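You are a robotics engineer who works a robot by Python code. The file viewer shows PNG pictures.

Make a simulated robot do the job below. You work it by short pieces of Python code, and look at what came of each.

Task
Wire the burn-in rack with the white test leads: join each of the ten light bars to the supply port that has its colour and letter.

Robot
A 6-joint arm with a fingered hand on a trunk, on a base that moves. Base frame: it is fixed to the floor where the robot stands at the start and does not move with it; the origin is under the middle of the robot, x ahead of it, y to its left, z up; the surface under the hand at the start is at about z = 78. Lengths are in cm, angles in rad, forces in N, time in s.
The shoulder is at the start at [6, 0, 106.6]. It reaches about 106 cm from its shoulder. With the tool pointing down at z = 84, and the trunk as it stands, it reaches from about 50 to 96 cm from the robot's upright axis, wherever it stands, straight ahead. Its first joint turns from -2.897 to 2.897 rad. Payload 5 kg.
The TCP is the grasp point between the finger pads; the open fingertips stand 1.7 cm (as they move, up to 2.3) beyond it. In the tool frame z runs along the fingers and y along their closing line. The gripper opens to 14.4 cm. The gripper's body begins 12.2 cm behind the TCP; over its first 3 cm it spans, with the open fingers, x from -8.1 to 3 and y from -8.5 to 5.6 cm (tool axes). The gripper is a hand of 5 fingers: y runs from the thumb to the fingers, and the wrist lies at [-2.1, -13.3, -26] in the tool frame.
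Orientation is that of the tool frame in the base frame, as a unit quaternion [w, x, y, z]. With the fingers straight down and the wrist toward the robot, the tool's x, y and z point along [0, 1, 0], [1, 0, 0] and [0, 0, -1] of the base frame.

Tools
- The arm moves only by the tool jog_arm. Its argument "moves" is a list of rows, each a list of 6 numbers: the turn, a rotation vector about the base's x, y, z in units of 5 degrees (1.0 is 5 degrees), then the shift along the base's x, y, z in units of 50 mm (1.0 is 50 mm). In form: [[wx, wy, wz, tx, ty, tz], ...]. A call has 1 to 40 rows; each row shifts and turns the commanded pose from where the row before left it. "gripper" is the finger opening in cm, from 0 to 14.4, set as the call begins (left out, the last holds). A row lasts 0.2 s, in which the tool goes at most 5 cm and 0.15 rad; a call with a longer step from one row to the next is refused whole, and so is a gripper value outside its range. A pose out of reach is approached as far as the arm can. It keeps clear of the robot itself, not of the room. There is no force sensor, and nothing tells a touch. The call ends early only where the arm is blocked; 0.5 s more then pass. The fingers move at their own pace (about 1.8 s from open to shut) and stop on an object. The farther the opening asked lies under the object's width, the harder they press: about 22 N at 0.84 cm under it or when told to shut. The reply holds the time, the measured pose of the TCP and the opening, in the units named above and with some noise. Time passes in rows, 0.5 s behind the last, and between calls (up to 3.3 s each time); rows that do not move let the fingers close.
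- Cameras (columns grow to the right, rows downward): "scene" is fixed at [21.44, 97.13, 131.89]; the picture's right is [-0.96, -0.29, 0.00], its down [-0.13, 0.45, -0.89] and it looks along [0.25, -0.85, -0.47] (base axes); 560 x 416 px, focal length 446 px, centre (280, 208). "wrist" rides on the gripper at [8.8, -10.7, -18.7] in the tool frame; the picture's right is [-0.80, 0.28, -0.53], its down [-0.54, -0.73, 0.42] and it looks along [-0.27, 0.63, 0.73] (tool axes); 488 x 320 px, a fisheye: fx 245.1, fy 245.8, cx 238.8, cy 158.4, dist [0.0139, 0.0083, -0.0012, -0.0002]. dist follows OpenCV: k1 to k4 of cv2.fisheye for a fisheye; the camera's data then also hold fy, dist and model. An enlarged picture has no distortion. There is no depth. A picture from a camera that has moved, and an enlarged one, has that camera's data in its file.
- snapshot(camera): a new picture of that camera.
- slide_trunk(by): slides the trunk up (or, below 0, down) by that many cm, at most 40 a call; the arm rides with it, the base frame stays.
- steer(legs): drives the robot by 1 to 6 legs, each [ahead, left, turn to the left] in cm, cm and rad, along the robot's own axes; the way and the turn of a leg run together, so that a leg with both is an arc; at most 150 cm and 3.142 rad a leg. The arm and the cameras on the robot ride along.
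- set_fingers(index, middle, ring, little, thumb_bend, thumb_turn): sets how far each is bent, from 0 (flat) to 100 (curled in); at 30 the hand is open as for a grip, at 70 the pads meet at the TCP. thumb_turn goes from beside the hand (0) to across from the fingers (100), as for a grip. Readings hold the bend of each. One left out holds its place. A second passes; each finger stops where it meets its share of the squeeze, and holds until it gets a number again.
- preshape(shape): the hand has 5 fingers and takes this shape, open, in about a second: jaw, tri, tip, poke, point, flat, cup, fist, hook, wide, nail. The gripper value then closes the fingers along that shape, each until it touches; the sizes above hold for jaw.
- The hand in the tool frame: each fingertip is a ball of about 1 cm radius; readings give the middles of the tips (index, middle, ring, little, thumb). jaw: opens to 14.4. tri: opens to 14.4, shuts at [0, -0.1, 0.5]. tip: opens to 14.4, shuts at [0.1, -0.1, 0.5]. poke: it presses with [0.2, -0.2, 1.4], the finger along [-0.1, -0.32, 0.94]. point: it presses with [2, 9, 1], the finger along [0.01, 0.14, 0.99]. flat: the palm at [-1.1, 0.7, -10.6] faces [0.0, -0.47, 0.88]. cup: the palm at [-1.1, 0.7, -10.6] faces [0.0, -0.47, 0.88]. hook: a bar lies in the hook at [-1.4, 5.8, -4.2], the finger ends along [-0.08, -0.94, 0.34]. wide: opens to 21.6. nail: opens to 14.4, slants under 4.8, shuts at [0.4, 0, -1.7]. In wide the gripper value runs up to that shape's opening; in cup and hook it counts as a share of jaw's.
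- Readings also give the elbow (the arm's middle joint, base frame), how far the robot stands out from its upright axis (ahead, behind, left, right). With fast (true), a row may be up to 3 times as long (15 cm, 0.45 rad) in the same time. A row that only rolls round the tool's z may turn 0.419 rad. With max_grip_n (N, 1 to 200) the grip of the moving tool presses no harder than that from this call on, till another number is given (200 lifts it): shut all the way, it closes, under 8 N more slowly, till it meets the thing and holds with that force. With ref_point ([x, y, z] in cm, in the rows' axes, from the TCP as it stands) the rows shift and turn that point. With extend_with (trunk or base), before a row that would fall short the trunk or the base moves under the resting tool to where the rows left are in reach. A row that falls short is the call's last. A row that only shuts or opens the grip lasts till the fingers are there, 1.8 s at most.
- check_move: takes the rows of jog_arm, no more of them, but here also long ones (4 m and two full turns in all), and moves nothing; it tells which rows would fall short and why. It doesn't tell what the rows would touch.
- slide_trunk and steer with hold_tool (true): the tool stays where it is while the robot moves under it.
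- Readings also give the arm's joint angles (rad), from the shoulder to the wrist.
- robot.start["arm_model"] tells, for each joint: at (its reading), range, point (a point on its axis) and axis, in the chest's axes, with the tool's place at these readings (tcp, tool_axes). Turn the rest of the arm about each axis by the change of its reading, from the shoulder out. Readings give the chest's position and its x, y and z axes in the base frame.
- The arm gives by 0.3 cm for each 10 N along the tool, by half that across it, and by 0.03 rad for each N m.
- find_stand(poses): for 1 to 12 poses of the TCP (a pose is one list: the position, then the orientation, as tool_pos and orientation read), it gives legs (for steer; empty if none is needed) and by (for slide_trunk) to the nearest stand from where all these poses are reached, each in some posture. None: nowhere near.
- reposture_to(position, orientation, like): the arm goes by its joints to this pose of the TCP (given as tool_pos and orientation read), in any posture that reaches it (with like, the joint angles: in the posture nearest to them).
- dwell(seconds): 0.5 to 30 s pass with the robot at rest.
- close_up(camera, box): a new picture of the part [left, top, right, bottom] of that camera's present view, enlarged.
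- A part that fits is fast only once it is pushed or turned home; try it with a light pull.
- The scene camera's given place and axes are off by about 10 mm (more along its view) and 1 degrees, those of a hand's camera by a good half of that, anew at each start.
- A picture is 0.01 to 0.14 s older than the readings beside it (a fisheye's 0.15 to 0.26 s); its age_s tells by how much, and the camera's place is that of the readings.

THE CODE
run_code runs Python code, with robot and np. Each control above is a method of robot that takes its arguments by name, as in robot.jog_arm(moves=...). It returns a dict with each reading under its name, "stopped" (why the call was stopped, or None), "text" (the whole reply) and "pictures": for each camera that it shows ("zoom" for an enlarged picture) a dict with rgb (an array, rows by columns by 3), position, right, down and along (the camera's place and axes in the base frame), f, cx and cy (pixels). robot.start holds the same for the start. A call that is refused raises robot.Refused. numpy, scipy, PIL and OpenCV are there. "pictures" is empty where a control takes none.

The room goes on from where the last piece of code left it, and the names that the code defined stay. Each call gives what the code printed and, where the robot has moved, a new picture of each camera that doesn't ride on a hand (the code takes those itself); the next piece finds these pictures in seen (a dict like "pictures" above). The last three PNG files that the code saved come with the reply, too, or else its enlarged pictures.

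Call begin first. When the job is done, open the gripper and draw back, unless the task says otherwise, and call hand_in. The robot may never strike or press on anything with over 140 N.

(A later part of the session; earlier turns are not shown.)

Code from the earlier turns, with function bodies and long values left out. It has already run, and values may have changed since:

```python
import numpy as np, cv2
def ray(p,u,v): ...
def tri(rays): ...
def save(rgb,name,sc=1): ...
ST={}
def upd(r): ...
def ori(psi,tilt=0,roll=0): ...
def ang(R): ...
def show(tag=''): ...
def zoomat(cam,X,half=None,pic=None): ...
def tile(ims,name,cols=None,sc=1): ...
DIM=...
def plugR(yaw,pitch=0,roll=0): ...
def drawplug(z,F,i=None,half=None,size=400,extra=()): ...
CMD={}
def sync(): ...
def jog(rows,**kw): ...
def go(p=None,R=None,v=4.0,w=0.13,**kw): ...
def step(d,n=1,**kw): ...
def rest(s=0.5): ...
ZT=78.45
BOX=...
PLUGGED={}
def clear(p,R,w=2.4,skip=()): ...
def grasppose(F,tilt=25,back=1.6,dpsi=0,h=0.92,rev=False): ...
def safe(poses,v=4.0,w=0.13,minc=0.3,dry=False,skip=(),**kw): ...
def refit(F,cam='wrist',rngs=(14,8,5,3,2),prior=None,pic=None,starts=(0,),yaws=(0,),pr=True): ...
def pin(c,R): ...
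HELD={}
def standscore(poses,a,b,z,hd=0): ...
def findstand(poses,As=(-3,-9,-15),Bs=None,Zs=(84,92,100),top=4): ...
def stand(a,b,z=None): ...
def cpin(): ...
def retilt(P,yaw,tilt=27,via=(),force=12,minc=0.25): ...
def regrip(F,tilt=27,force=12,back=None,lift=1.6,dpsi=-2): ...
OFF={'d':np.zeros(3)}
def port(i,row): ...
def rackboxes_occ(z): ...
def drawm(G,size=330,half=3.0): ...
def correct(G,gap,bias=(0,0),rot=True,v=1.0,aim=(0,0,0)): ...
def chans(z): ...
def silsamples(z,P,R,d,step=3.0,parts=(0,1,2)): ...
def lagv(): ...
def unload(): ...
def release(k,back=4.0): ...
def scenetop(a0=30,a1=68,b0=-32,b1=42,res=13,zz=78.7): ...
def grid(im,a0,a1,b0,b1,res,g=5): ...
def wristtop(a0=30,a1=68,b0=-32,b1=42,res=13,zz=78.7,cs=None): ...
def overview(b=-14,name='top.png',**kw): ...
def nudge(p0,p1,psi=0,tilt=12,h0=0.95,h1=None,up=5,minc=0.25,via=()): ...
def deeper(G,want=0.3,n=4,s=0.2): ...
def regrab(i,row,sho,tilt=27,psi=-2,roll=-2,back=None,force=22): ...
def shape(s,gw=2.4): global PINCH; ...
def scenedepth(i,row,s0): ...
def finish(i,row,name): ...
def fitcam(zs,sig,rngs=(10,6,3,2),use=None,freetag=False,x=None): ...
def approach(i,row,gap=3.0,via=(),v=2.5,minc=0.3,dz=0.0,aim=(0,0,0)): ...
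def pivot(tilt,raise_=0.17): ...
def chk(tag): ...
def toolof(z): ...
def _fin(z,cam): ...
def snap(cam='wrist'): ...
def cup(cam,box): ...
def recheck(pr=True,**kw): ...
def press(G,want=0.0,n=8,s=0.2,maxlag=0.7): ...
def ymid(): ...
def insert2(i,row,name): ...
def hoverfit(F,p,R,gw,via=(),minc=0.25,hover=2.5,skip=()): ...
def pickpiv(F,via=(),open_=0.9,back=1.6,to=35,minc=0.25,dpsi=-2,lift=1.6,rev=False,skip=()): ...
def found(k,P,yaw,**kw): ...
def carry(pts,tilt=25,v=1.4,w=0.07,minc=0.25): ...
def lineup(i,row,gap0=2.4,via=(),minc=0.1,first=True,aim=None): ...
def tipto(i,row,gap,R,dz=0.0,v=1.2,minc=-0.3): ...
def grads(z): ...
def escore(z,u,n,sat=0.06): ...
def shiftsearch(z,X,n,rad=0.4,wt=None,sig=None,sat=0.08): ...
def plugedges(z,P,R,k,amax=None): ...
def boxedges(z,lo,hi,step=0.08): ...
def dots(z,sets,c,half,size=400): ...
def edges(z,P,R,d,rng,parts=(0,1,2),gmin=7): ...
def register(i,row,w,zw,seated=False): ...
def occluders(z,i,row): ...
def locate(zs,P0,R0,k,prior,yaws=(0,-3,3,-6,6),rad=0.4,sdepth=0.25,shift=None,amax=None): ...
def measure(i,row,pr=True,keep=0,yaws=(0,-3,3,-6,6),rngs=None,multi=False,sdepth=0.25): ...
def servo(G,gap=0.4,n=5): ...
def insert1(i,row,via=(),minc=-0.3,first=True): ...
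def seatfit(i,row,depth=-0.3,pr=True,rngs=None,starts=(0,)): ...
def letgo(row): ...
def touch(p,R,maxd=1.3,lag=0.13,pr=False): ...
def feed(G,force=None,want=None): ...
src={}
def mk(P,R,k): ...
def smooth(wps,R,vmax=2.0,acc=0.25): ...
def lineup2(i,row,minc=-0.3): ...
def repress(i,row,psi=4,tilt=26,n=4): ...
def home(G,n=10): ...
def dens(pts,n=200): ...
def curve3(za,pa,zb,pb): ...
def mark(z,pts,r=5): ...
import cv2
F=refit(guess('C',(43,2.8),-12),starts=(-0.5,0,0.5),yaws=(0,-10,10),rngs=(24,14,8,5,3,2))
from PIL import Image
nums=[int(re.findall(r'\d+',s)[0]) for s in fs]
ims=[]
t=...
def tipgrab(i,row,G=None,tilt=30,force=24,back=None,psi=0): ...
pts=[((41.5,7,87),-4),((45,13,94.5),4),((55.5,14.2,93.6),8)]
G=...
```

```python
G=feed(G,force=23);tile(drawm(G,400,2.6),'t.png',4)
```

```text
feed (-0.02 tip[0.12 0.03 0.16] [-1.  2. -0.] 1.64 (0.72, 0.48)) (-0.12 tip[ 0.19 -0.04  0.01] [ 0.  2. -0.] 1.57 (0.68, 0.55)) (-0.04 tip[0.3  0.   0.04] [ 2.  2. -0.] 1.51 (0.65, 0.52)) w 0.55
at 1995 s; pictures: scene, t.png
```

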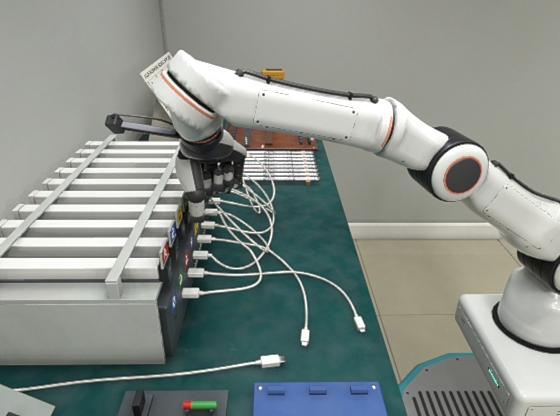

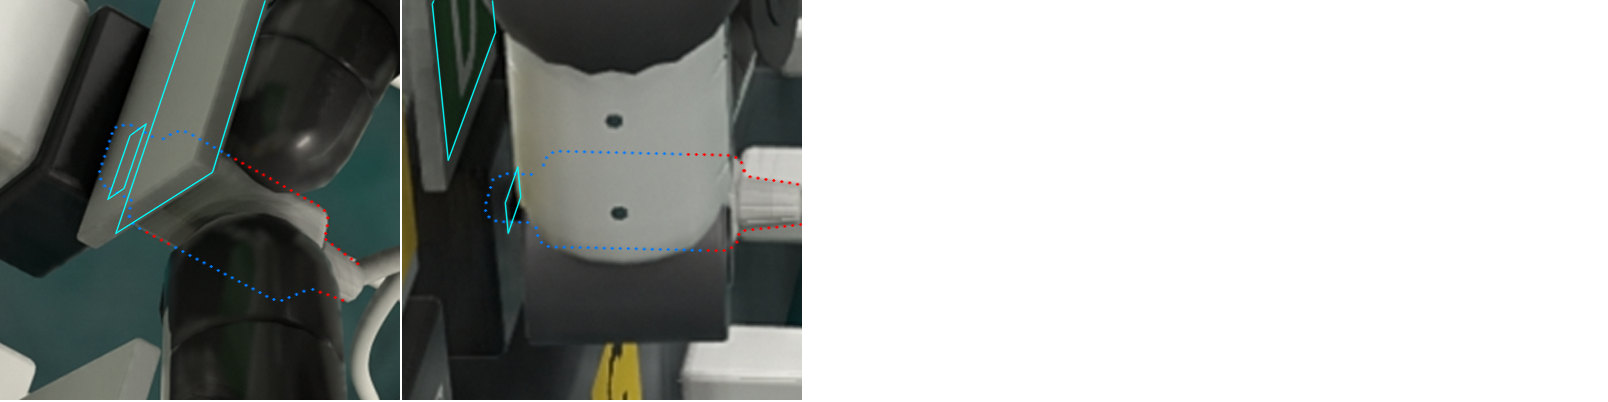

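```python
t='''
def more(G,n=3,want=0.5,minx=1.25,minw=0.42):
    i,row=G['i'],G['row'];l0=lagv()
    for j in range(n):
        if G['tip'][0]>=want or G['pin'][0]<minx or ST['r']['grip_width']<minw or G['ang'][1]>8: break
        step([0.17,float(np.clip(np.radians(G['ang'][0])*1.5,-0.1,0.1)) if abs(G['ang'][0])>2.5 else 0,0.02],2);rest();G=measure(i,row,keep=0.25,yaws=(0,-3,3),pr=False,sdepth=0.15)
        print(f"lag {(lagv()-l0)[0]:.2f} tip{G['tip'].round(2)} {G['ang'].round(0)} x {G['pin'][0]:.2f} {G['sc']} w {ST['r']['grip_width']}")
    return G
'''
exec(t);open('lib23.py','a').write(t)
G=more(G);tile(drawm(G,400,2.6),'t.png',4)
```

```text
lag 0.09 tip[0.41 0.04 0.12] [ 3.  2. -0.] x 1.41 (0.68, 0.47) w 0.54
lag 0.14 tip[0.65 0.05 0.16] [ 0.  2. -0.] x 1.46 (0.71, 0.52) w 0.51
at 1997 s; pictures: scene, t.png
```

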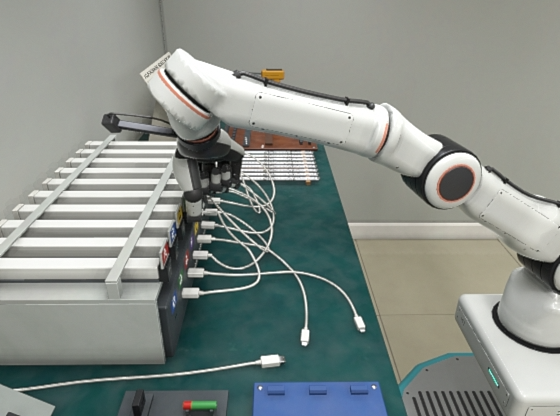

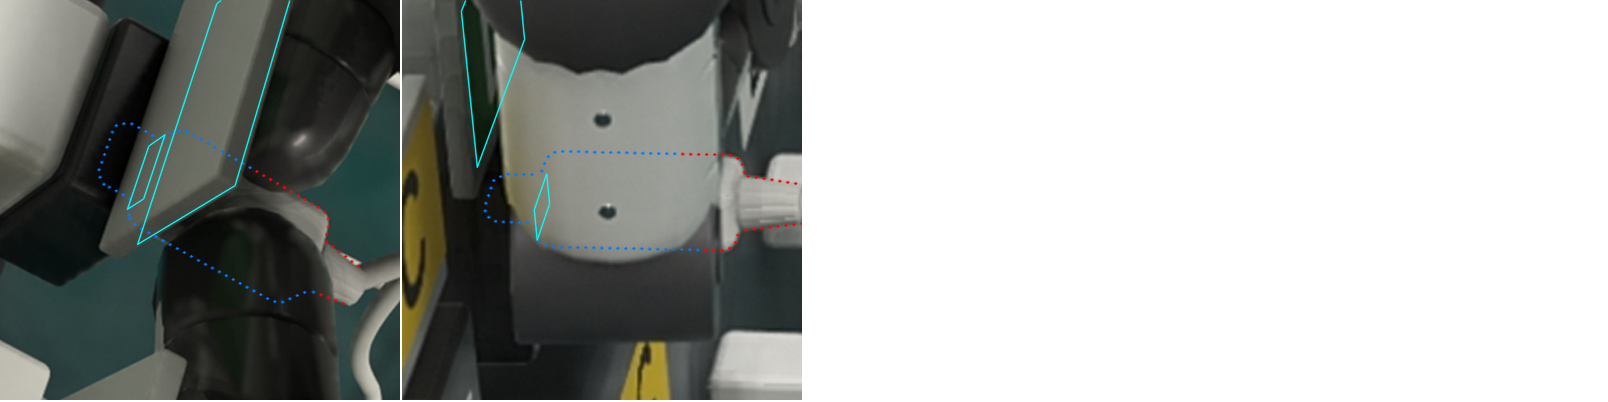

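```python
G=insert2(3,'C','L10')
```

```text
seat: sho 0.01 ang [-0.1  0.8 -0.5] sc 0.89 [73, 68] reg 657 hand [ 4.41  0.23 -4.52]
centre [-0.11  0.25 -0.04] [ 0.02  0.02 -0.03] w 0.95 0.83
seat: sho 0.01 ang [-0.3 -2.6 -0.9] sc 0.77 [45, 20] reg 399 hand [ 1.68 -0.04  0.19]
push (lag shoulder yaw pitch inl) (-0.22 -0.01 -0 -3 [45, 17]) (-0.23 0.01 0 1 [48, 15]) hand [ 1.58 -0.05  0.13]
seat: sho -0.02 ang [ 2.7 -0.2 -2.1] sc 0.9 [68, 66] reg 773 hand [ 5.34  0.14 -5.28]
neighbour -0.0 [ 1.3 -0.3 -2.1] [72, 67]
at 2021 s; pictures: scene, t.png
```

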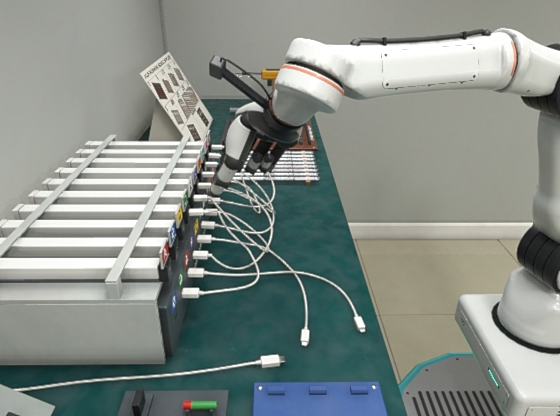

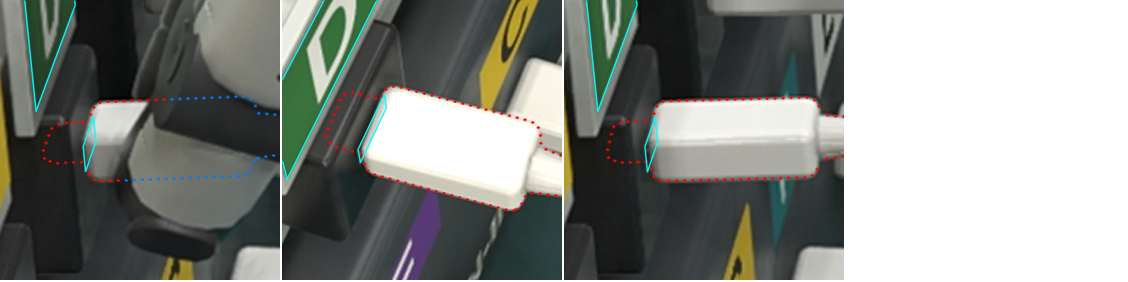

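```python
safe([(pin((50,20,102),ori(20,15)),ori(20,15))]);shape('nail',2.2);save(scenetop(30,66,-10,42,res=14),'top.png')
F=found('C',(45,32),90,yaws=(0,-8,8));save(drawplug(F['z'],F,half=4),'t.png')
p,R=grasppose(F,0,back=1.75,h=0.7,dpsi=-2);print(clear(p,R,2.2))
R2=ori(45,0);findstand([(p,R),(pin((47,26,88),R2),R2),(pin((55.5,20,93.5),ori(12,0)),ori(12,0)),(pin((63.7,19.5,93),ori(1,2)),ori(1,2))],As=(-9,-12,-15),Bs=(6,14,20,26),Zs=(80,83,88))
```

```text
C scene [45.05 32.27 78.9 ] [82.4  0.  -0. ] inl [118] [148] [0.8]
(2.1, 'table')
  stand -9 6 88 [0.51 0.46 0.75]
  stand -12 20 83 [0.48 0.43 0.65]
  stand -15 20 88 [0.47 0.43 0.52]
  stand -12 14 88 [0.47 0.42 0.61]
at 2026 s; pictures: scene, top.png, t.png
```

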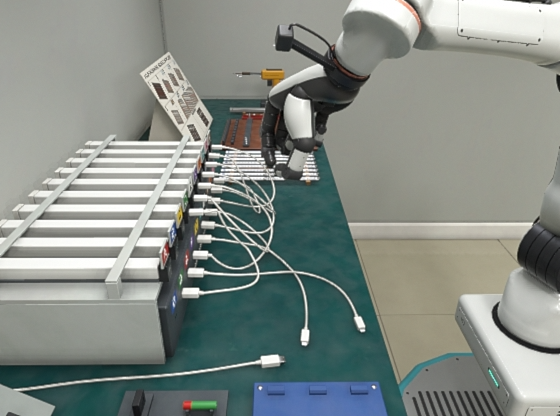

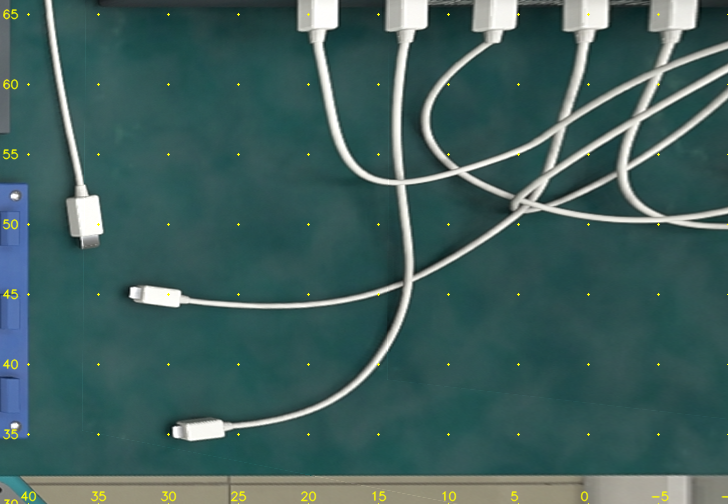

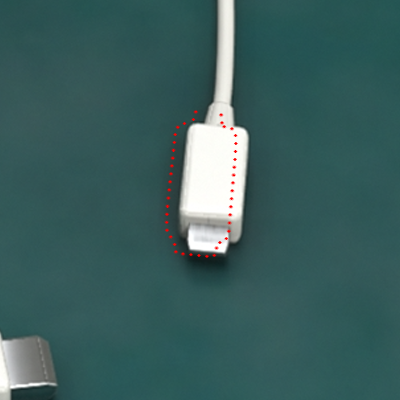

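```python
stand(-11.6,13.7,87)
G=pickpiv(F,to=0,back=1.85,via=[(pin((46,28,96),ori(60,6)),ori(60,6))]);save(drawplug(G['z'],G),'t.png');show()
```

```text
chest [-11.5  13.7  86.8]
 t 2027.8 p [ 50.04  19.71 102.09] ang [20.2 14.8 -0.3] w 2.23 J [-0.35  0.02  1.53 -1.16  1.65  1.22] stop None
C wrist [45.3  32.15 78.9 ] [82.2  0.   0. ] inl [120] [176] [0.33]
touch (h,lag) [(0.79, 0.21), (0.68, 0.21), (0.71, 0.35)]
in hand [ 1.88  0.03 -0.12] [-1.4  5.4 -1.6] inl [109] w 0.75
in hand [ 1.88  0.02 -0.16] [-0.9  5.4 -1. ] inl [119] w 0.72
 t 2040.8 p [45.03 29.9  79.  ] ang [80.  -0.1  0.2] w 0.72 J [-0.42 -0.02  2.12 -0.82  0.68  0.87] stop None
at 2041 s; pictures: scene, t.png
```

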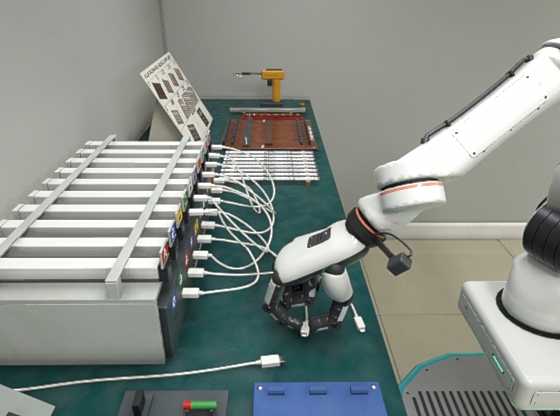

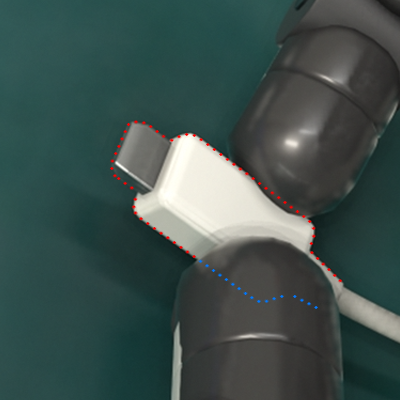

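```python
t='''
def again(F,back=1.7):
    step([0,0,-1.5],3);rest();jog([[0]*6]*2,gripper=2.15);step([0,0,1.0],2);step([0,0,1.5],2);HELD.clear();rest()
    F=refit(F,starts=(-0.5,0,0.5),yaws=(0,-8,8),rngs=(24,14,8,5,3,2))
    G=pickpiv(F,to=0,back=back);save(drawplug(G['z'],G),'t.png');return G
'''
exec(t);open('lib23.py','a').write(t)
G=again(F,1.65)
```

```text
C wrist [45.56 32.16 78.9 ] [76.7  0.   0. ] inl [116] [179] [0.46]
C wrist [45.45 32.15 78.9 ] [77.  0.  0.] inl [104] [178] [0.52]
touch (h,lag) [(0.63, 0.05), (0.62, 0.15), (0.63, 0.27)]
in hand [ 1.67 -0.05 -0.08] [ 0.   2.7 -0.9] inl [103] w 0.89
in hand [ 1.62 -0.09 -0.23] [ 0.4  2.6 -1. ] inl [111] w 0.85
at 2058 s; pictures: scene, t.png
```

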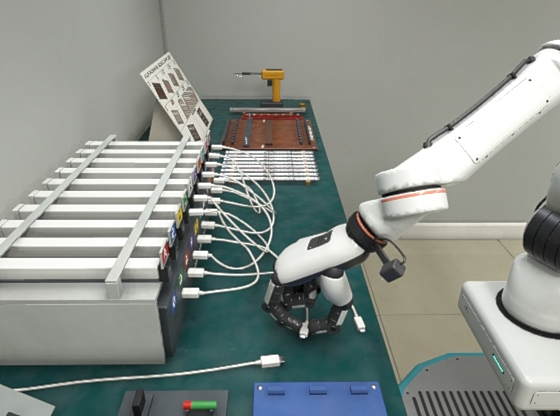

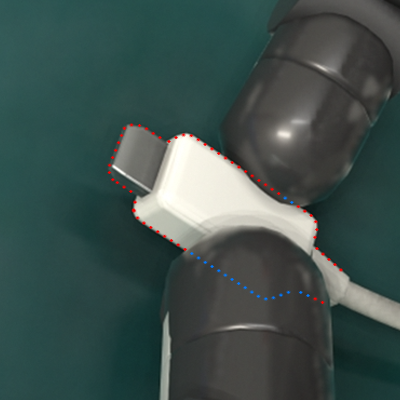

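```python
pts=[((45.5,26,85),65),((47.5,22,91),40),((52,20.5,94),20),((55.5,20,93.6),8)]
print(safe([(pin(c,ori(ps,0)),ori(ps,0)) for c,ps in pts],dry=True))
G=carry(pts,tilt=0,v=1.1,w=0.05);G=measure(2,'C');tile(drawm(G,280,2.4),'t.png',4);save(zoomat('scene',[52,16,85])['rgb'],'s.png')
```

```text
((4.35, 'table'), 0.49, np.float64(0.84))
in hand [ 1.61 -0.1  -0.25] [-0.1  2.  -0.4] inl [89] w 0.84
tip [-7.78  0.92  1.05] ang [8. 3. 2.] sc (0.78, 0.61) [64, 38] reg 412 [-0.17 -0.02 -0.19] hand [1.76 0.12 0.09] w 0.84
at 2064 s; pictures: scene, t.png, s.png
```

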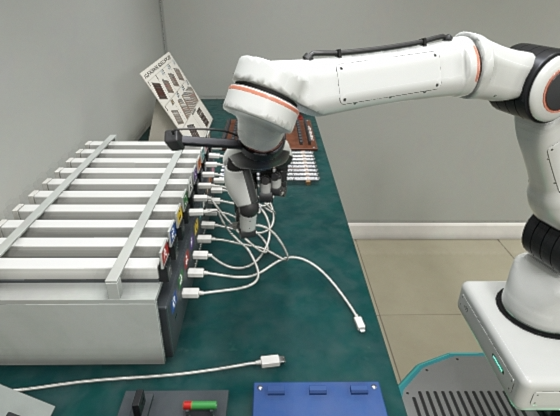

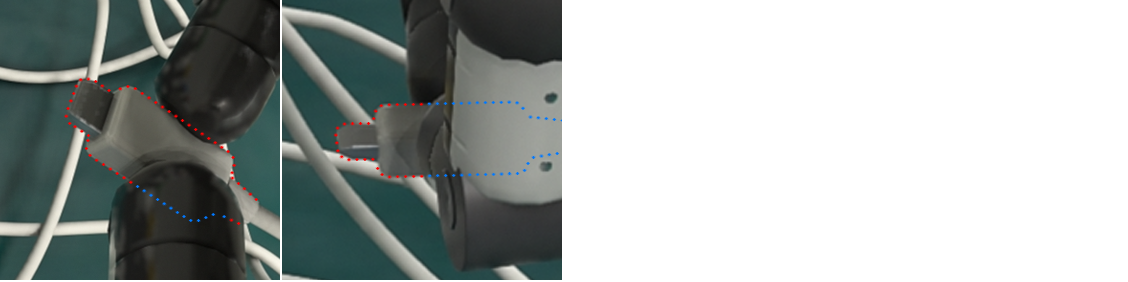

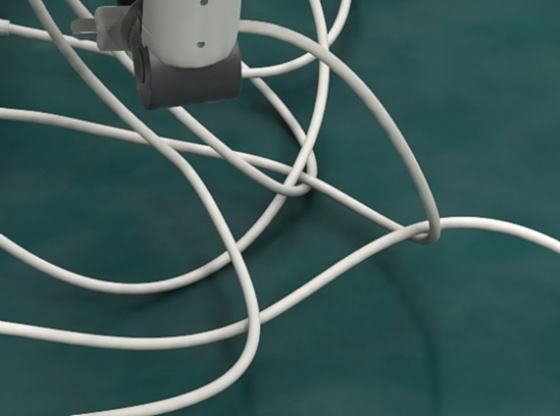

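```python
G=lineup2(2,'C')
```

```text
tip [-1.84  0.16  0.29] ang [2. 3. 1.] sc (0.78, 0.5) [76, 24] reg 0.9 [-0.32  0.02 -0.17] hand [1.78 0.08 0.04] w 0.85
tip [-0.37 -0.14 -0.09] ang [2. 3. 1.] sc (0.74, 0.6) [51, 26] reg 0.88 [-0.43 -0.13  0.01] hand [1.79 0.09 0.05] w 0.85
tip [-0.3  -0.18 -0.  ] ang [-1.  4.  1.] sc (0.61, 0.51) [36, 21] reg 0.92 [-0.37 -0.18  0.03] hand [ 1.83  0.07 -0.01] w 0.79
tip [-0.42 -0.08  0.06] ang [-2.  3.  1.] sc (0.74, 0.63) [56, 31] reg 0.87 [-0.37 -0.03 -0.1 ] hand [1.85 0.15 0.08] w 0.84
tip [-0.43 -0.05 -0.03] ang [-1.  3.  0.] sc (0.75, 0.66) [53, 32] reg 0.92 [-0.28 -0.04 -0.13] hand [1.8  0.11 0.04] w 0.84
at 2072 s; pictures: scene, t.png
```

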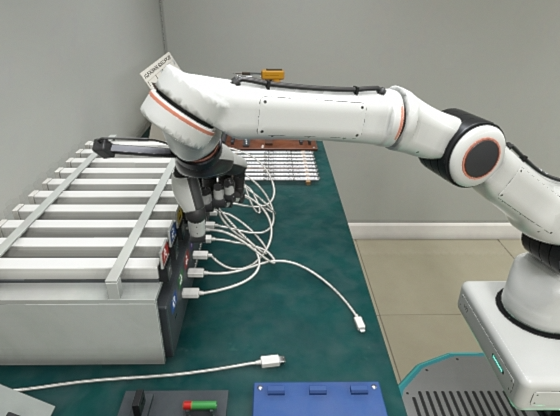

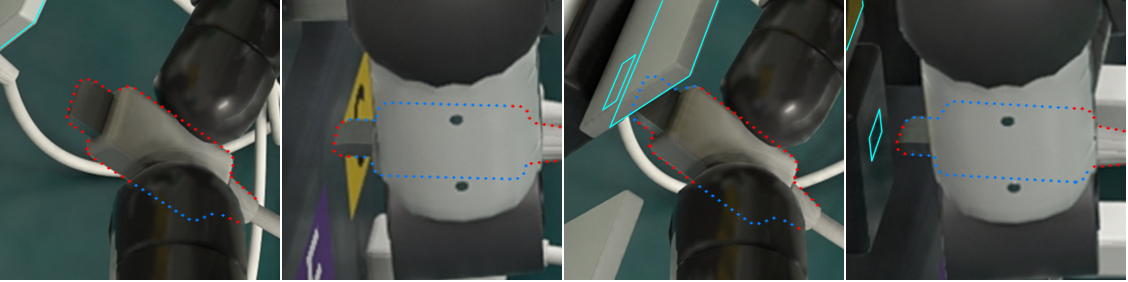

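```python
G=feed(G,force=23);ims=drawm(G,300,2.6)
if G['tip'][0]>0.2: G=more(G);ims+=drawm(G,300,2.6)
tile(ims,'t.png',4)
```

```text
feed (-0.19 tip[ 0.04 -0.22 -0.17] [-4.  3.  1.] 1.75 (0.59, 0.33)) (-0.17 tip[ 0.2  -0.43 -0.54] [-2.  4.  1.] 1.70 (0.65, 0.31)) (-0.16 tip[ 0.48 -0.41 -0.51] [1. 3. 1.] 1.72 (0.65, 0.38)) w 0.69
lag 0.08 tip[ 0.64 -0.27 -0.52] [4. 3. 1.] x 1.68 (0.77, 0.35) w 0.68
at 2078 s; pictures: scene, t.png
```

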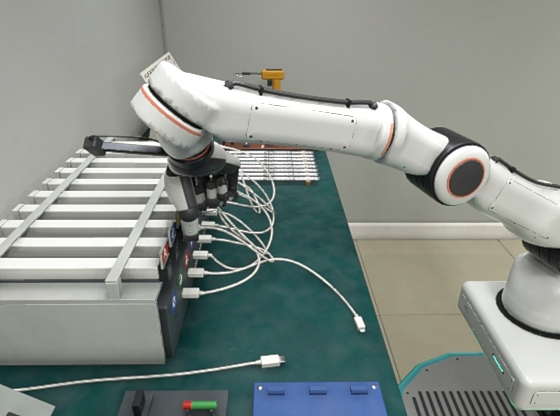

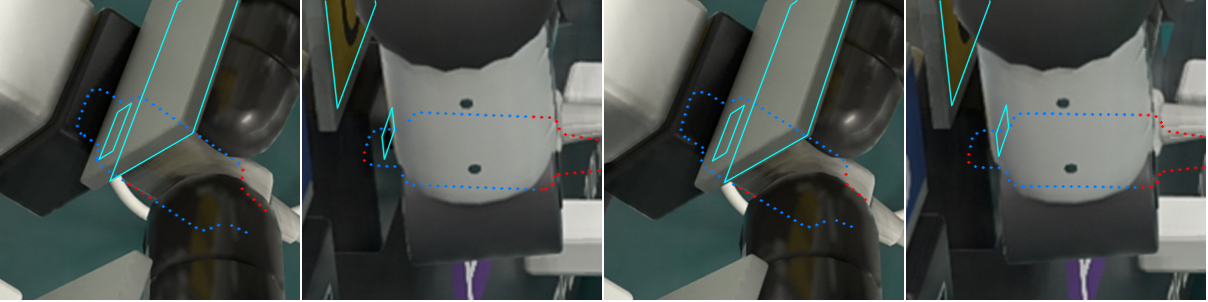

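```python
X=port(2,'C');print(cpin()-X,lagv(),ST['r']['grip_width'])
s=zoomat('scene',X+[-2,0,0]);s['occ']=[];w=zoomat('wrist',X+[-1.5,0,0],half=44)
G2=seatfit(2,'C',-0.3);zr=G2['zs'][0];zr['occ']=[]
ims=[]
for dep,pit in[(0.65,0),(0.3,0),(0.0,0)]:
    Rp=plugR(0,pit);F0=mk(X+[dep,0,0]-Rp@[0.65,0,0],Rp,'C');ims.append(drawplug(s,F0,half=3,size=400))
for dep,pit in[(0.65,0),(0.3,0),(0.0,0)]:
    Rp=plugR(0,pit);F0=mk(X+[dep,0,0]-Rp@[0.65,0,0],Rp,'C');ims.append(drawplug(zr,F0,half=3,size=400))
tile(ims,'t.png',3)
```

```text
[-1.421 -0.015 -0.071] [ 0.051 -0.035  0.16 ] 0.68
seat: sho -0.15 ang [ 1.1 -2.2  0.1] sc 0.7 [35, 35] reg 0.87 hand [1.58 0.02 0.02]
at 2078 s; pictures: t.png
```

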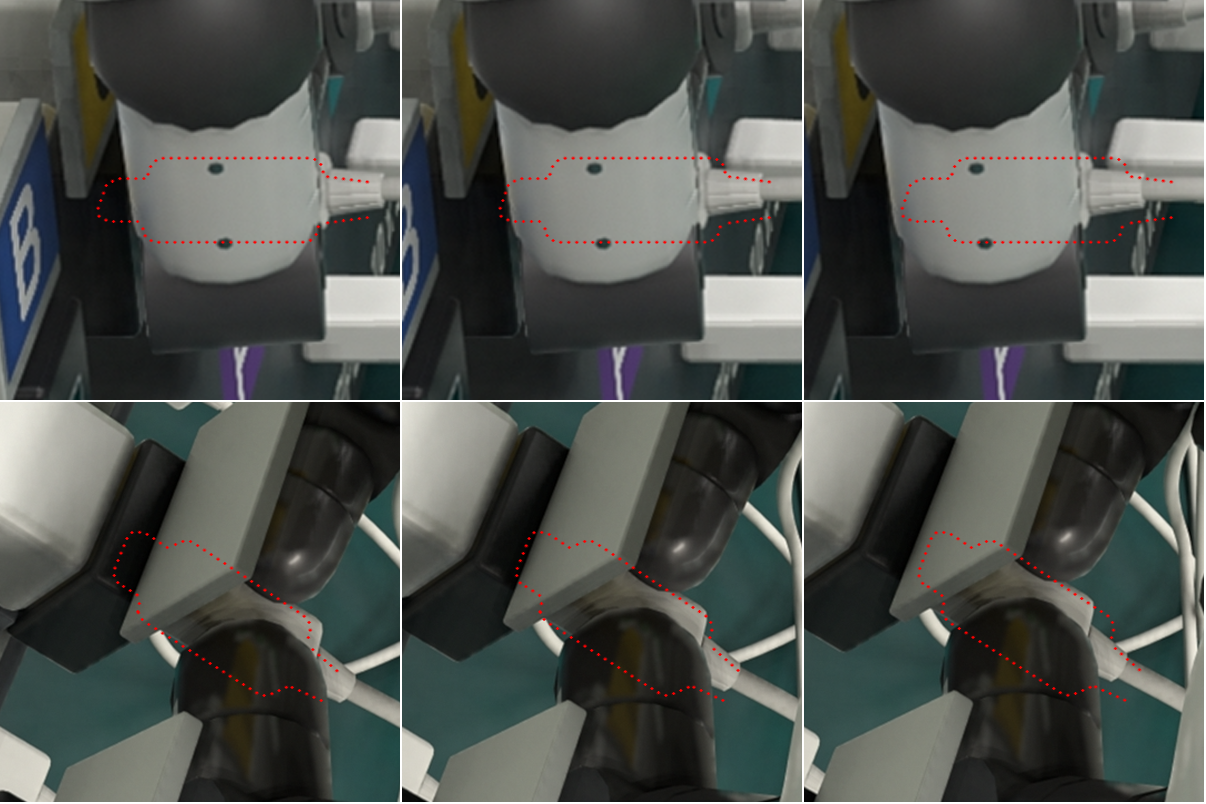

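```python
step([0.2,0,-0.03],2);rest();G2=seatfit(2,'C',-0.05);step([0.12,0,0],2);rest();print(lagv());letgo('C');G=seatfit(2,'C',-0.05);tile(drawm(G,400,2.2),'t.png',2)
```

```text
seat: sho 0.02 ang [ 0.4 -1.4  0.3] sc 0.6 [29, 29] reg 0.92 hand [1.59 0.08 0.07]
[0.055 0.031 0.16 ]
!! stopped None off by 0.6 0.013 ['out of reach, approached as far as the arm can: row 2 (row 2: the arm is stretched; short by 0.6 cm and 0.0 rad)']
seat: sho 0.02 ang [0.2 0.2 1.6] sc 0.91 [85, 107] reg 619 hand [ 5.05 -0.3  -5.36]
at 2086 s; pictures: scene, t.png
```

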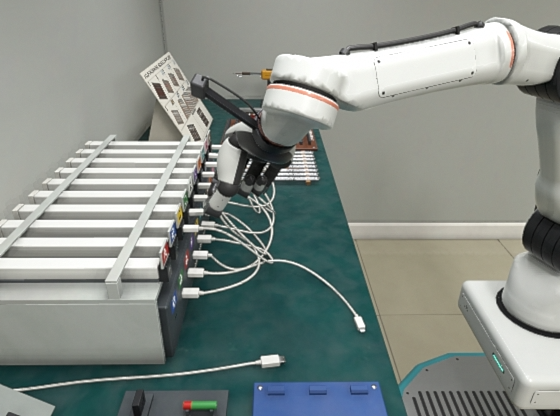

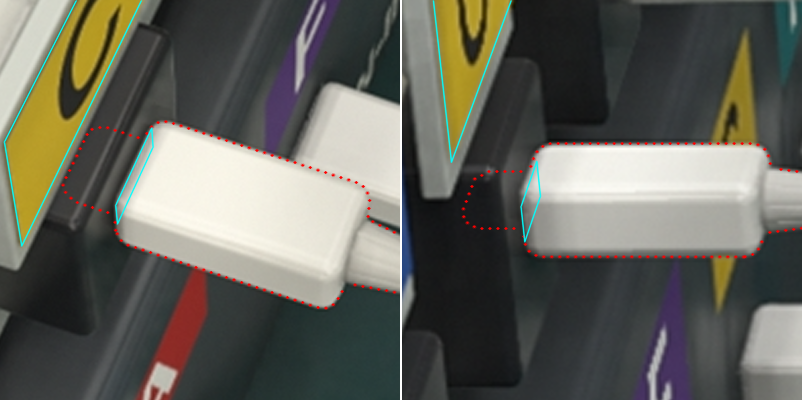

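```python
PLUGGED[('C',2)]='L1';sync()
N=seatfit(3,'C',0,starts=(0,-0.25))
R=ori(10,10);safe([(pin((50,28,100),R),R)]);rest()
BOX['tray']=([33,40.1,70],[53,90,80.3]);BOX['fix']=([55.5,41.2,70],[69,90,83])
F=found('A',(49.2,36.1),-172,yaws=(0,-8,8));save(drawplug(F['z'],F,half=4),'t.png')
save(scenetop(30,100,20,50,res=11),'top.png')
R=ori(90,0);print(safe([(pin((49,36,92),ori(60,0)),ori(60,0)),(pin((50.4,38.4,85),R),R),(pin((50.4,38.4,79.4),R),R),(pin((50.4,34,79.4),R),R)],dry=True))
```

```text
seat: sho -0.01 ang [ 3.1  0.3 -4.5] sc 0.95 [82, 65] reg 612 hand [ 4.68 -5.76 -5.79]
A scene [49.19 36.01 78.95] [-172.3   -0.    -0. ] inl [226] [246] [0.24]
((0.52, 'tray'), 0.6, np.float64(0.56))
at 2087 s; pictures: scene, t.png, top.png
```

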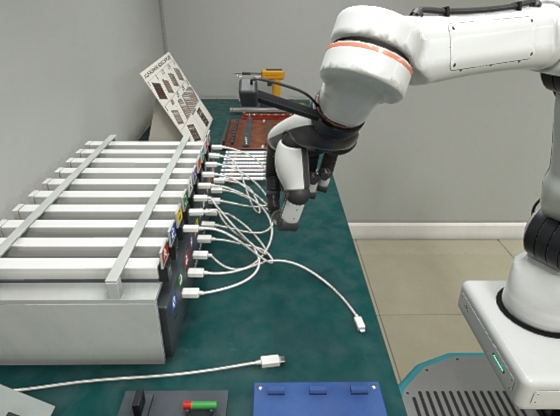

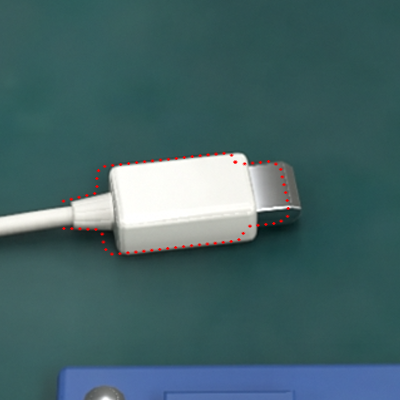

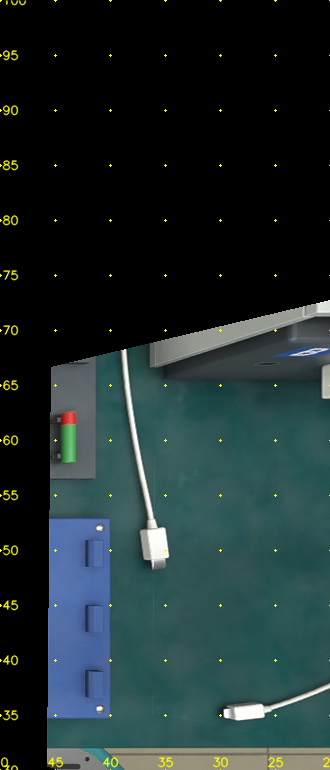

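```python
nudge((50.9,38.55),(50.9,34.0),psi=92,tilt=0,h0=0.95,up=5,via=[(pin((49,36,92),ori(60,0)),ori(60,0))]);rest()
F=found('A',(49.4,32),-168,yaws=(0,-8,8,16));save(drawplug(F['z'],F,half=4),'t.png')
p,R=grasppose(F,0,back=1.6,h=0.7,dpsi=-2,rev=True);print(ang(R),clear(p,R,2.5))
```

```text
nudge lag [-0.07  0.04 -0.02] [-0.23 -0.06 -0.04]
A scene [50.14 31.89 78.95] [-163.9   -0.    -0. ] inl [208] [229] [0.21]
[14.111  0.    -0.   ] (0.95, 'tray')
at 2096 s; pictures: scene, t.png
```

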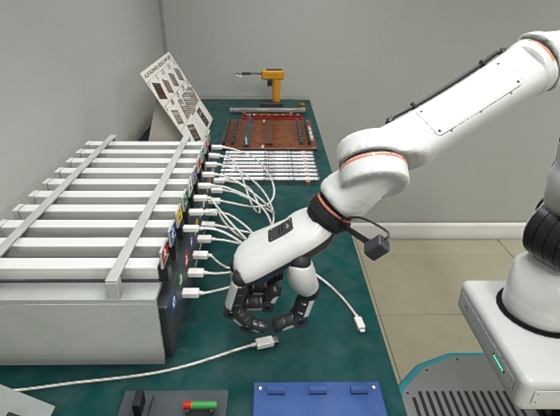

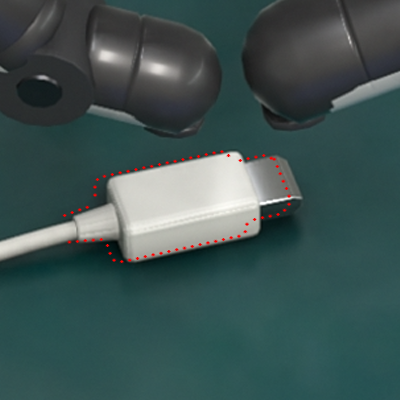

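```python
P=lambda c,ps,tl=0:(pin(c,ori(ps,tl)),ori(ps,tl))
low=[(p,R),P((50,38,101),10),P((46.5,31.5,79.3),-98),P((43,22,95),-92)]
high=[P((50,38,125),10),P((44,25,125),-40),P((40,9,125),-90),P((40,9,116),-90),P((40,20,107),-90)]
for a in(-12,-18,-24):
  for b in(14,26,38,50):
    print(a,b,[np.round(standscore(low,a,b,z),2)[1:] for z in(88,94)],[np.round(standscore(high,a,b,z),2)[1:] for z in(112,117)])
```

```text
-12 14 [array([0, 0]), array([0, 0])] [array([0, 0]), array([0, 0])]
-12 26 [array([0, 0]), array([0.06, 1.36])] [array([0, 0]), array([0, 0])]
-12 38 [array([0, 0]), array([0.  , 1.18])] [array([0, 0]), array([0, 0])]
-12 50 [array([0, 0]), array([0, 0])] [array([0, 0]), array([0, 0])]
-18 14 [array([0, 0]), array([0, 0])] [array([0, 0]), array([0, 0])]
-18 26 [array([0, 0]), array([0, 0])] [array([0, 0]), array([0, 0])]
-18 38 [array([0, 0]), array([0, 0])] [array([0, 0]), array([0, 0])]
-18 50 [array([0, 0]), array([0, 0])] [array([0, 0]), array([0, 0])]
-24 14 [array([0, 0]), array([0, 0])] [array([0, 0]), array([0, 0])]
-24 26 [array([0, 0]), array([0, 0])] [array([0, 0]), array([0, 0])]
-24 38 [array([0, 0]), array([0, 0])] [array([0, 0]), array([0, 0])]
-24 50 [array([0, 0]), array([0, 0])] [array([0, 0]), array([0, 0])]
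at 2096 s; pictures: none, as the robot has not moved
```

```python
names=['pick','lift','place-98','mid-92','hi10','hi-40','hi-90','touch-90','lay-90']
for a in(-3,-8,-13):
  for b in(14,26,38):
    print(a,b,[float(np.round(standscore([q],a,b,90)[1],2)) for q in low],[float(np.round(standscore([q],a,b,114)[1],2)) for q in high])
print(src.get('standscore',('',''))[1])
```

```text
-3 14 [0.8, 0.48, 0.18, 0.16] [0.48, 0.0, 0.0, 0.36, 0.45]
-3 26 [0.6, 0.74, 0.36, 0.13] [0.74, 0.21, 0.0, 0.38, 0.66]
-3 38 [0.49, 0.87, 0.56, 0.13] [0.87, 0.46, 0.0, 0.39, 0.73]
-8 14 [0.96, 0.46, 0.26, 0.0] [0.46, 0.0, 0.0, 0.27, 0.5]
-8 26 [0.76, 0.74, 0.43, 0.0] [0.74, 0.14, 0.0, 0.27, 0.65]
-8 38 [0.65, 0.97, 0.61, 0.0] [0.97, 0.4, 0.0, 0.24, 0.64]
-13 14 [1.14, 0.37, 0.38, 0.0] [0.37, 0.0, 0.0, 0.1, 0.53]
-13 26 [0.93, 0.71, 0.47, 0.0] [0.71, 0.0, 0.0, 0.07, 0.54]
-13 38 [0.82, 0.95, 0.44, 0.0] [0.95, 0.3, 0.0, 0.0, 0.52]
at 2096 s; pictures: none, as the robot has not moved
```

```python
low=[(p,R),P((50,38,101),10),P((42,10,100),90),P((40,-6,79.3),90)]
high=[P((50,38,125),10),P((46,33,125),50),P((43.5,28.5,125),90),P((43.5,28,116),90),P((43,17,107),90)]
for a in(-8,-13):
  for b in(14,20,26):
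    print(a,b,[tuple(np.round(standscore([q],a,b,88),2)[1:].tolist()) for q in low],[tuple(np.round(standscore([q],a,b,112),2)[1:].tolist()) for q in high])
```

```text
-8 14 [(0.98, 1.66), (0.37, 2.5), (0.56, 1.05), (0.29, 0.66)] [(0.37, 2.5), (0.93, 1.65), (0.66, 1.1), (0.44, 0.84), (0.22, 0.51)]
-8 20 [(0.86, 1.55), (0.54, 2.32), (0.6, 1.08), (0.41, 0.74)] [(0.54, 2.32), (0.83, 1.55), (0.62, 1.06), (0.41, 0.8), (0.23, 0.53)]
-8 26 [(0.78, 1.46), (0.68, 2.19), (0.66, 1.13), (0.54, 0.83)] [(0.68, 2.19), (0.77, 1.46), (0.61, 1.05), (0.4, 0.79), (0.27, 0.58)]
-13 14 [(1.16, 1.69), (0.26, 2.61), (0.68, 1.01), (0.41, 0.61)] [(0.26, 2.61), (1.06, 1.62), (0.78, 1.07), (0.57, 0.81), (0.35, 0.49)]
-13 20 [(1.04, 1.58), (0.49, 2.37), (0.72, 1.05), (0.52, 0.7)] [(0.49, 2.37), (0.97, 1.52), (0.74, 1.04), (0.53, 0.77), (0.36, 0.51)]
-13 26 [(0.95, 1.49), (0.65, 2.22), (0.78, 1.09), (0.65, 0.79)] [(0.65, 2.22), (0.9, 1.43), (0.73, 1.02), (0.52, 0.76), (0.4, 0.55)]
at 2096 s; pictures: none, as the robot has not moved
```

```python
safe([P((50,32,92),60),P((50,32,94),20)],v=3)
stand(-14,26,88)
G=pickpiv(F,to=0,back=1.65,rev=True);save(drawplug(G['z'],G),'t.png');show()
```

```text
chest [-13.8  25.9  88. ]
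 t 2102.2 p [49.5  31.91 92.25] ang [19.9  0.2  0.2] w 0.26 J [-0.34  0.25  1.49 -1.17  1.71  1.14] stop None
A wrist [50.38 31.81 78.95] [-163.7   -0.     0. ] inl [134] [202] [0.24]
touch (h,lag) [(0.59, 0.01), (0.69, 0.22), (0.68, 0.32)]
in hand [ 1.64  0.01 -0.12] [-176.4    0.1   -1.2] inl [112] w 1.21
in hand [ 1.64 -0.   -0.17] [-176.3    0.4   -1.1] inl [118] w 1.09
 t 2113.8 p [51.63 32.13 78.75] ang [14.4  0.1 -0. ] w 1.09 J [-0.34  0.42  1.58 -1.12  1.51  1.47] stop None
at 2114 s; pictures: scene, t.png
```

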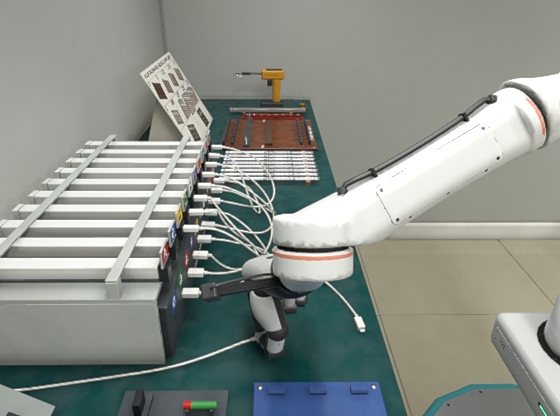

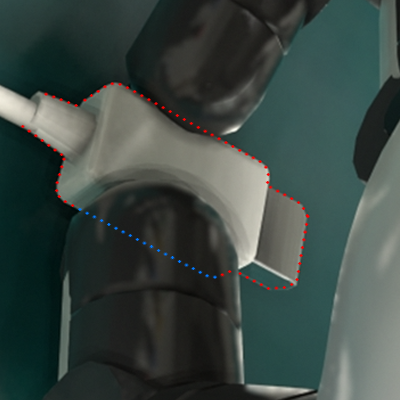

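```python
G=carry([((50,35.5,87),10),((47.5,38,101),6)],tilt=0,v=1.3,w=0.05)
upd(robot.slide_trunk(by=24));sync();rest(2.5);show();print(cpin())
G=recheck(rngs=(16,10,6,4,2));w=snap('wrist');save(w['rgb'],'w.png',2)
```

```text
in hand [ 1.61 -0.08 -0.18] [-176.9    1.7    1.6] inl [131] w 1.01
 t 2124.7 p [ 47.3   37.93 123.36] ang [6.3 0.2 0.1] w 1.11 J [-0.46  0.36  1.16 -1.45  2.28  1.  ] stop None
[ 47.644  38.013 125.011]
in hand [ 1.61 -0.06 -0.16] [-176.6    1.7    0.1] inl [102] w 1.11
at 2126 s; pictures: scene, w.png
```

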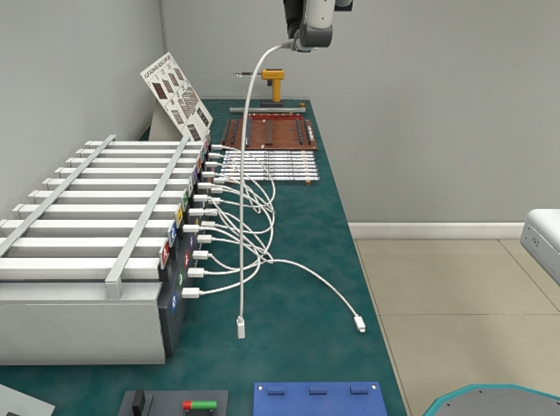

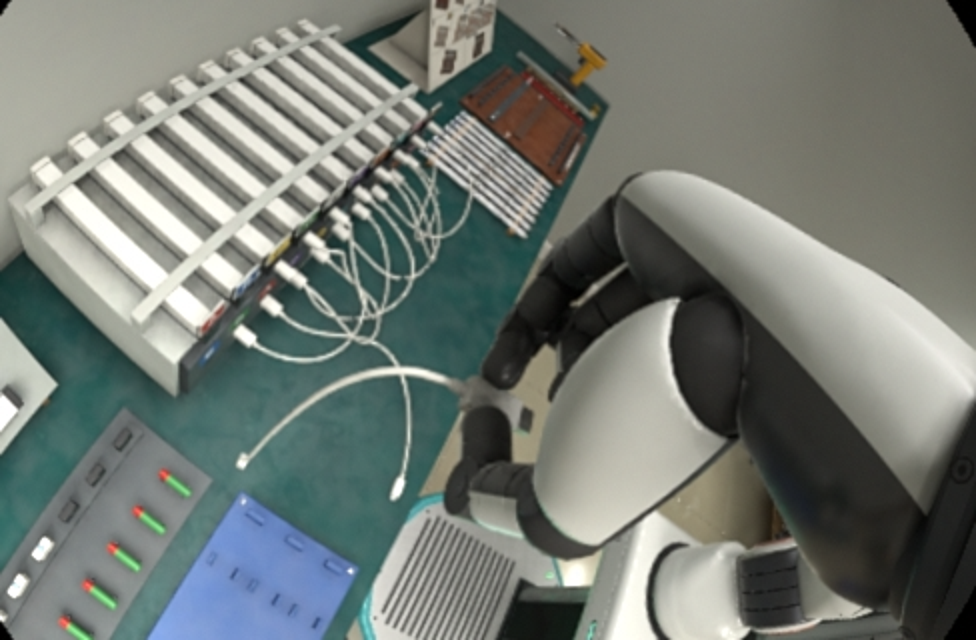

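```python
s=snap('scene');T=tri([ray(s,241,338),ray(w,120,233)]);print(T,T[0]-cpin())
safe([P((45.5,32,125),48),P((43.5,27,125),88)],v=0.8,w=0.05);rest(2.5)
w=snap('wrist');s=snap('scene');save(w['rgb'],'w.png',2);print(ST['r']['grip_width'])
```

```text
(array([54.727, 39.493, 86.861]), [0.1551214788054436, 0.155121478805431]) [  7.083   1.481 -38.15 ]
1.11
at 2136 s; pictures: scene, w.png
```

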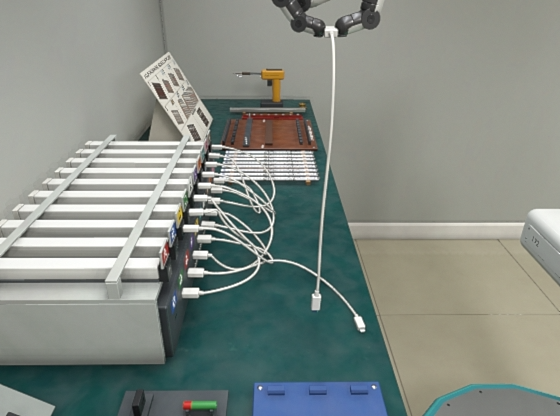

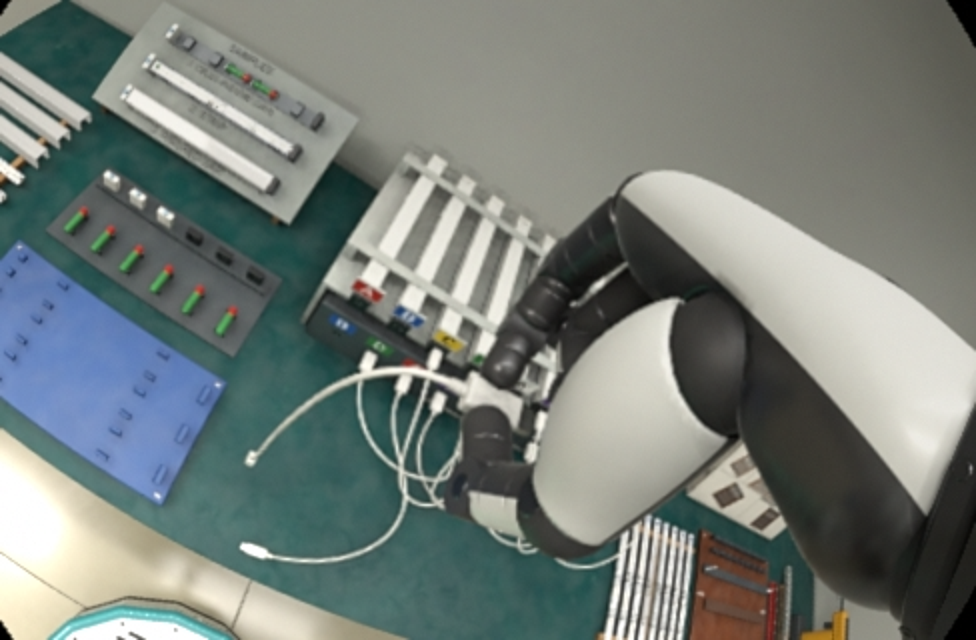

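```python
T=tri([ray(s,315,310),ray(w,124,231)]);print(T)
R=CMD['R'];c=cpin()+[44.2-T[0][0],35.8-T[0][1],-(T[0][2]-ZT)];print(c)
dn=[c+[0,0,.6],c+[0,-2,-.2],c+[0,-4.5,-1.4],c+[0,-7,-3.4],c+[-0.5,-12,-9.5]]
print(safe([(pin(x,R),R) for x in dn],dry=True))
safe([(pin(c+[0,0,6],R),R)],v=0.5);rest(1.5)
safe([(pin(x,R),R) for x in dn],v=0.8);rest();print(ST['r']['grip_width'])
upd(robot.slide_trunk(by=-23,hold_tool=True));sync();show();save(scenetop(30,66,-10,42,res=14),'top.png')
```

```text
(array([43.89 , 33.784, 86.916]), [0.04378523416668938, 0.04378523416667553])
[ 43.81   29.016 116.534]
((20.01, 'C2'), 0.42, np.float64(0.54))
1.15
 t 2150.0 p [ 43.42  16.46 105.49] ang [87.9  0.   0.2] w 1.14 J [ 0.28 -0.15  1.65 -0.16  1.2  -0.62] stop None
at 2150 s; pictures: scene, top.png
```

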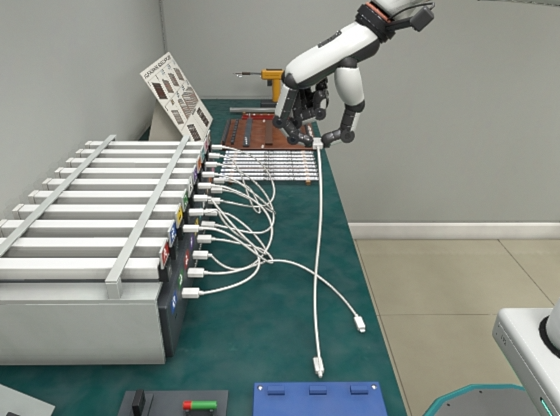

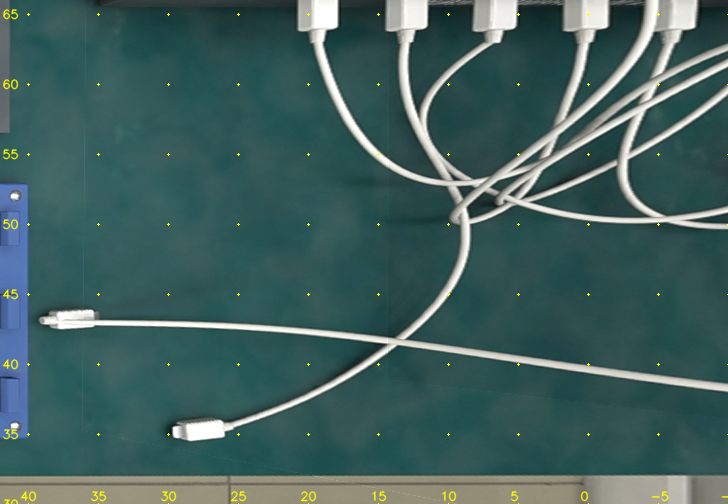

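```python
upd(robot.slide_trunk(by=22,hold_tool=True));sync();R=ori(88,0)
c=np.array([44.3,30.0,116.55])
safe([(pin(x,R),R) for x in[np.array([44,25,113]),np.array([44.3,29,118]),c+[0,1.5,3]]],v=0.9);rest(2.5);print(ST['r']['grip_width'])
dn=[c+[0,1.5,0.8],c+[0,0,0.1],c+[0,-3.5,-.4],c+[0,-7,-1.3],c+[0,-10,-3.4],c+[-0.5,-14.5,-9.5]]
safe([(pin(x,R),R) for x in dn],v=0.8);rest();save(scenetop(30,66,-10,42,res=14),'top.png');print(ST['r']['grip_width'])
```

```text
1.14
1.14
at 2169 s; pictures: scene, top.png
```

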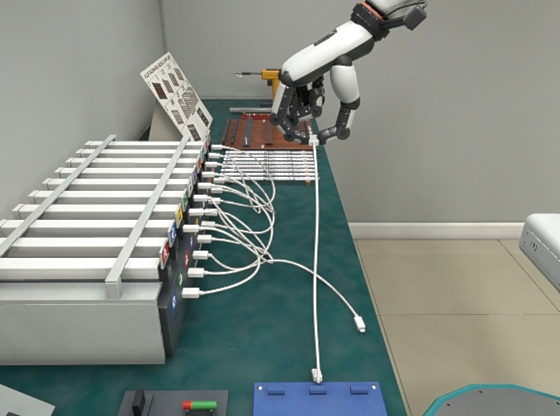

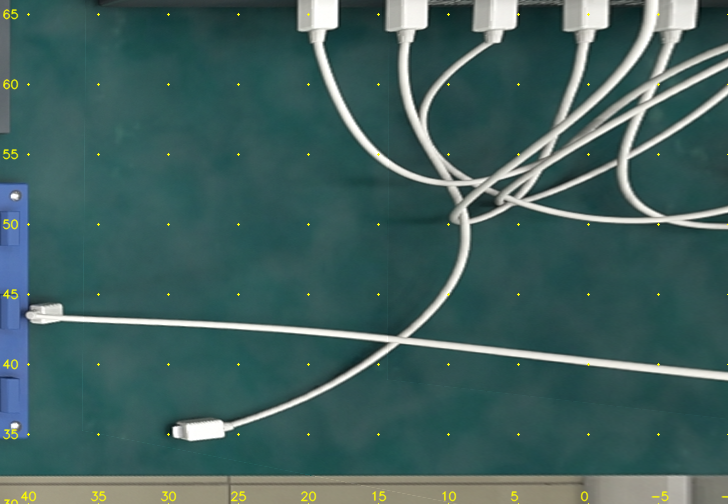

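```python
z1=zoomat('wrist',[43.5,38,80],half=30);z2=zoomat('scene',[43.5,38,80]);tile([z1['rgb'][:416,:488],z2['rgb'][:416,:488]],'t.png',2);print(z1['position'],cpin())
```

```text
[ 33.224  24.472 124.658] [ 43.8   15.5  107.05]
at 2169 s; pictures: t.png
```

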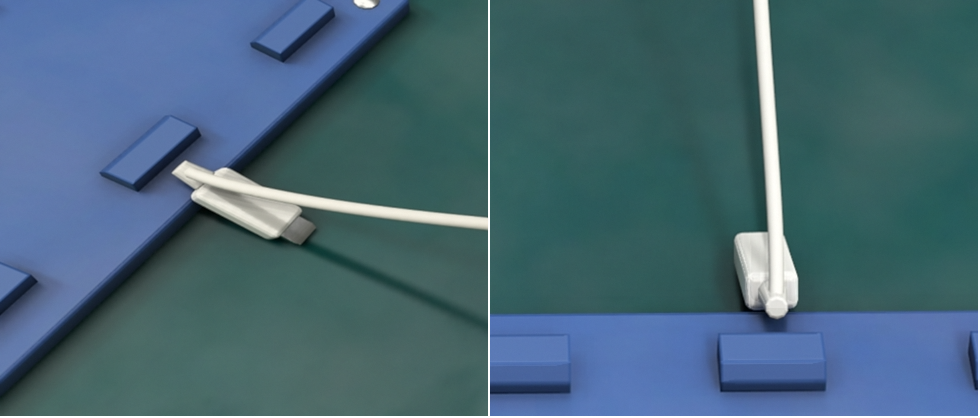

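```python
R=ori(88,0)
safe([(pin(np.array(x),R),R) for x in[(44.2,23,113),(44.4,28,117),(44.5,28,118.3)]],v=0.8);rest(1)
a=zoomat('wrist',[44,35,81],half=30)['rgb'][:416]
safe([(pin(np.array(x),R),R) for x in[(44.5,25,117.6),(44.5,22,116.6)]],v=0.6);rest(0.5)
b=zoomat('wrist',[44,35,81],half=30)['rgb'][:416];tile([a,b],'t.png',2)
```

```text
at 2179 s; pictures: scene, t.png
```

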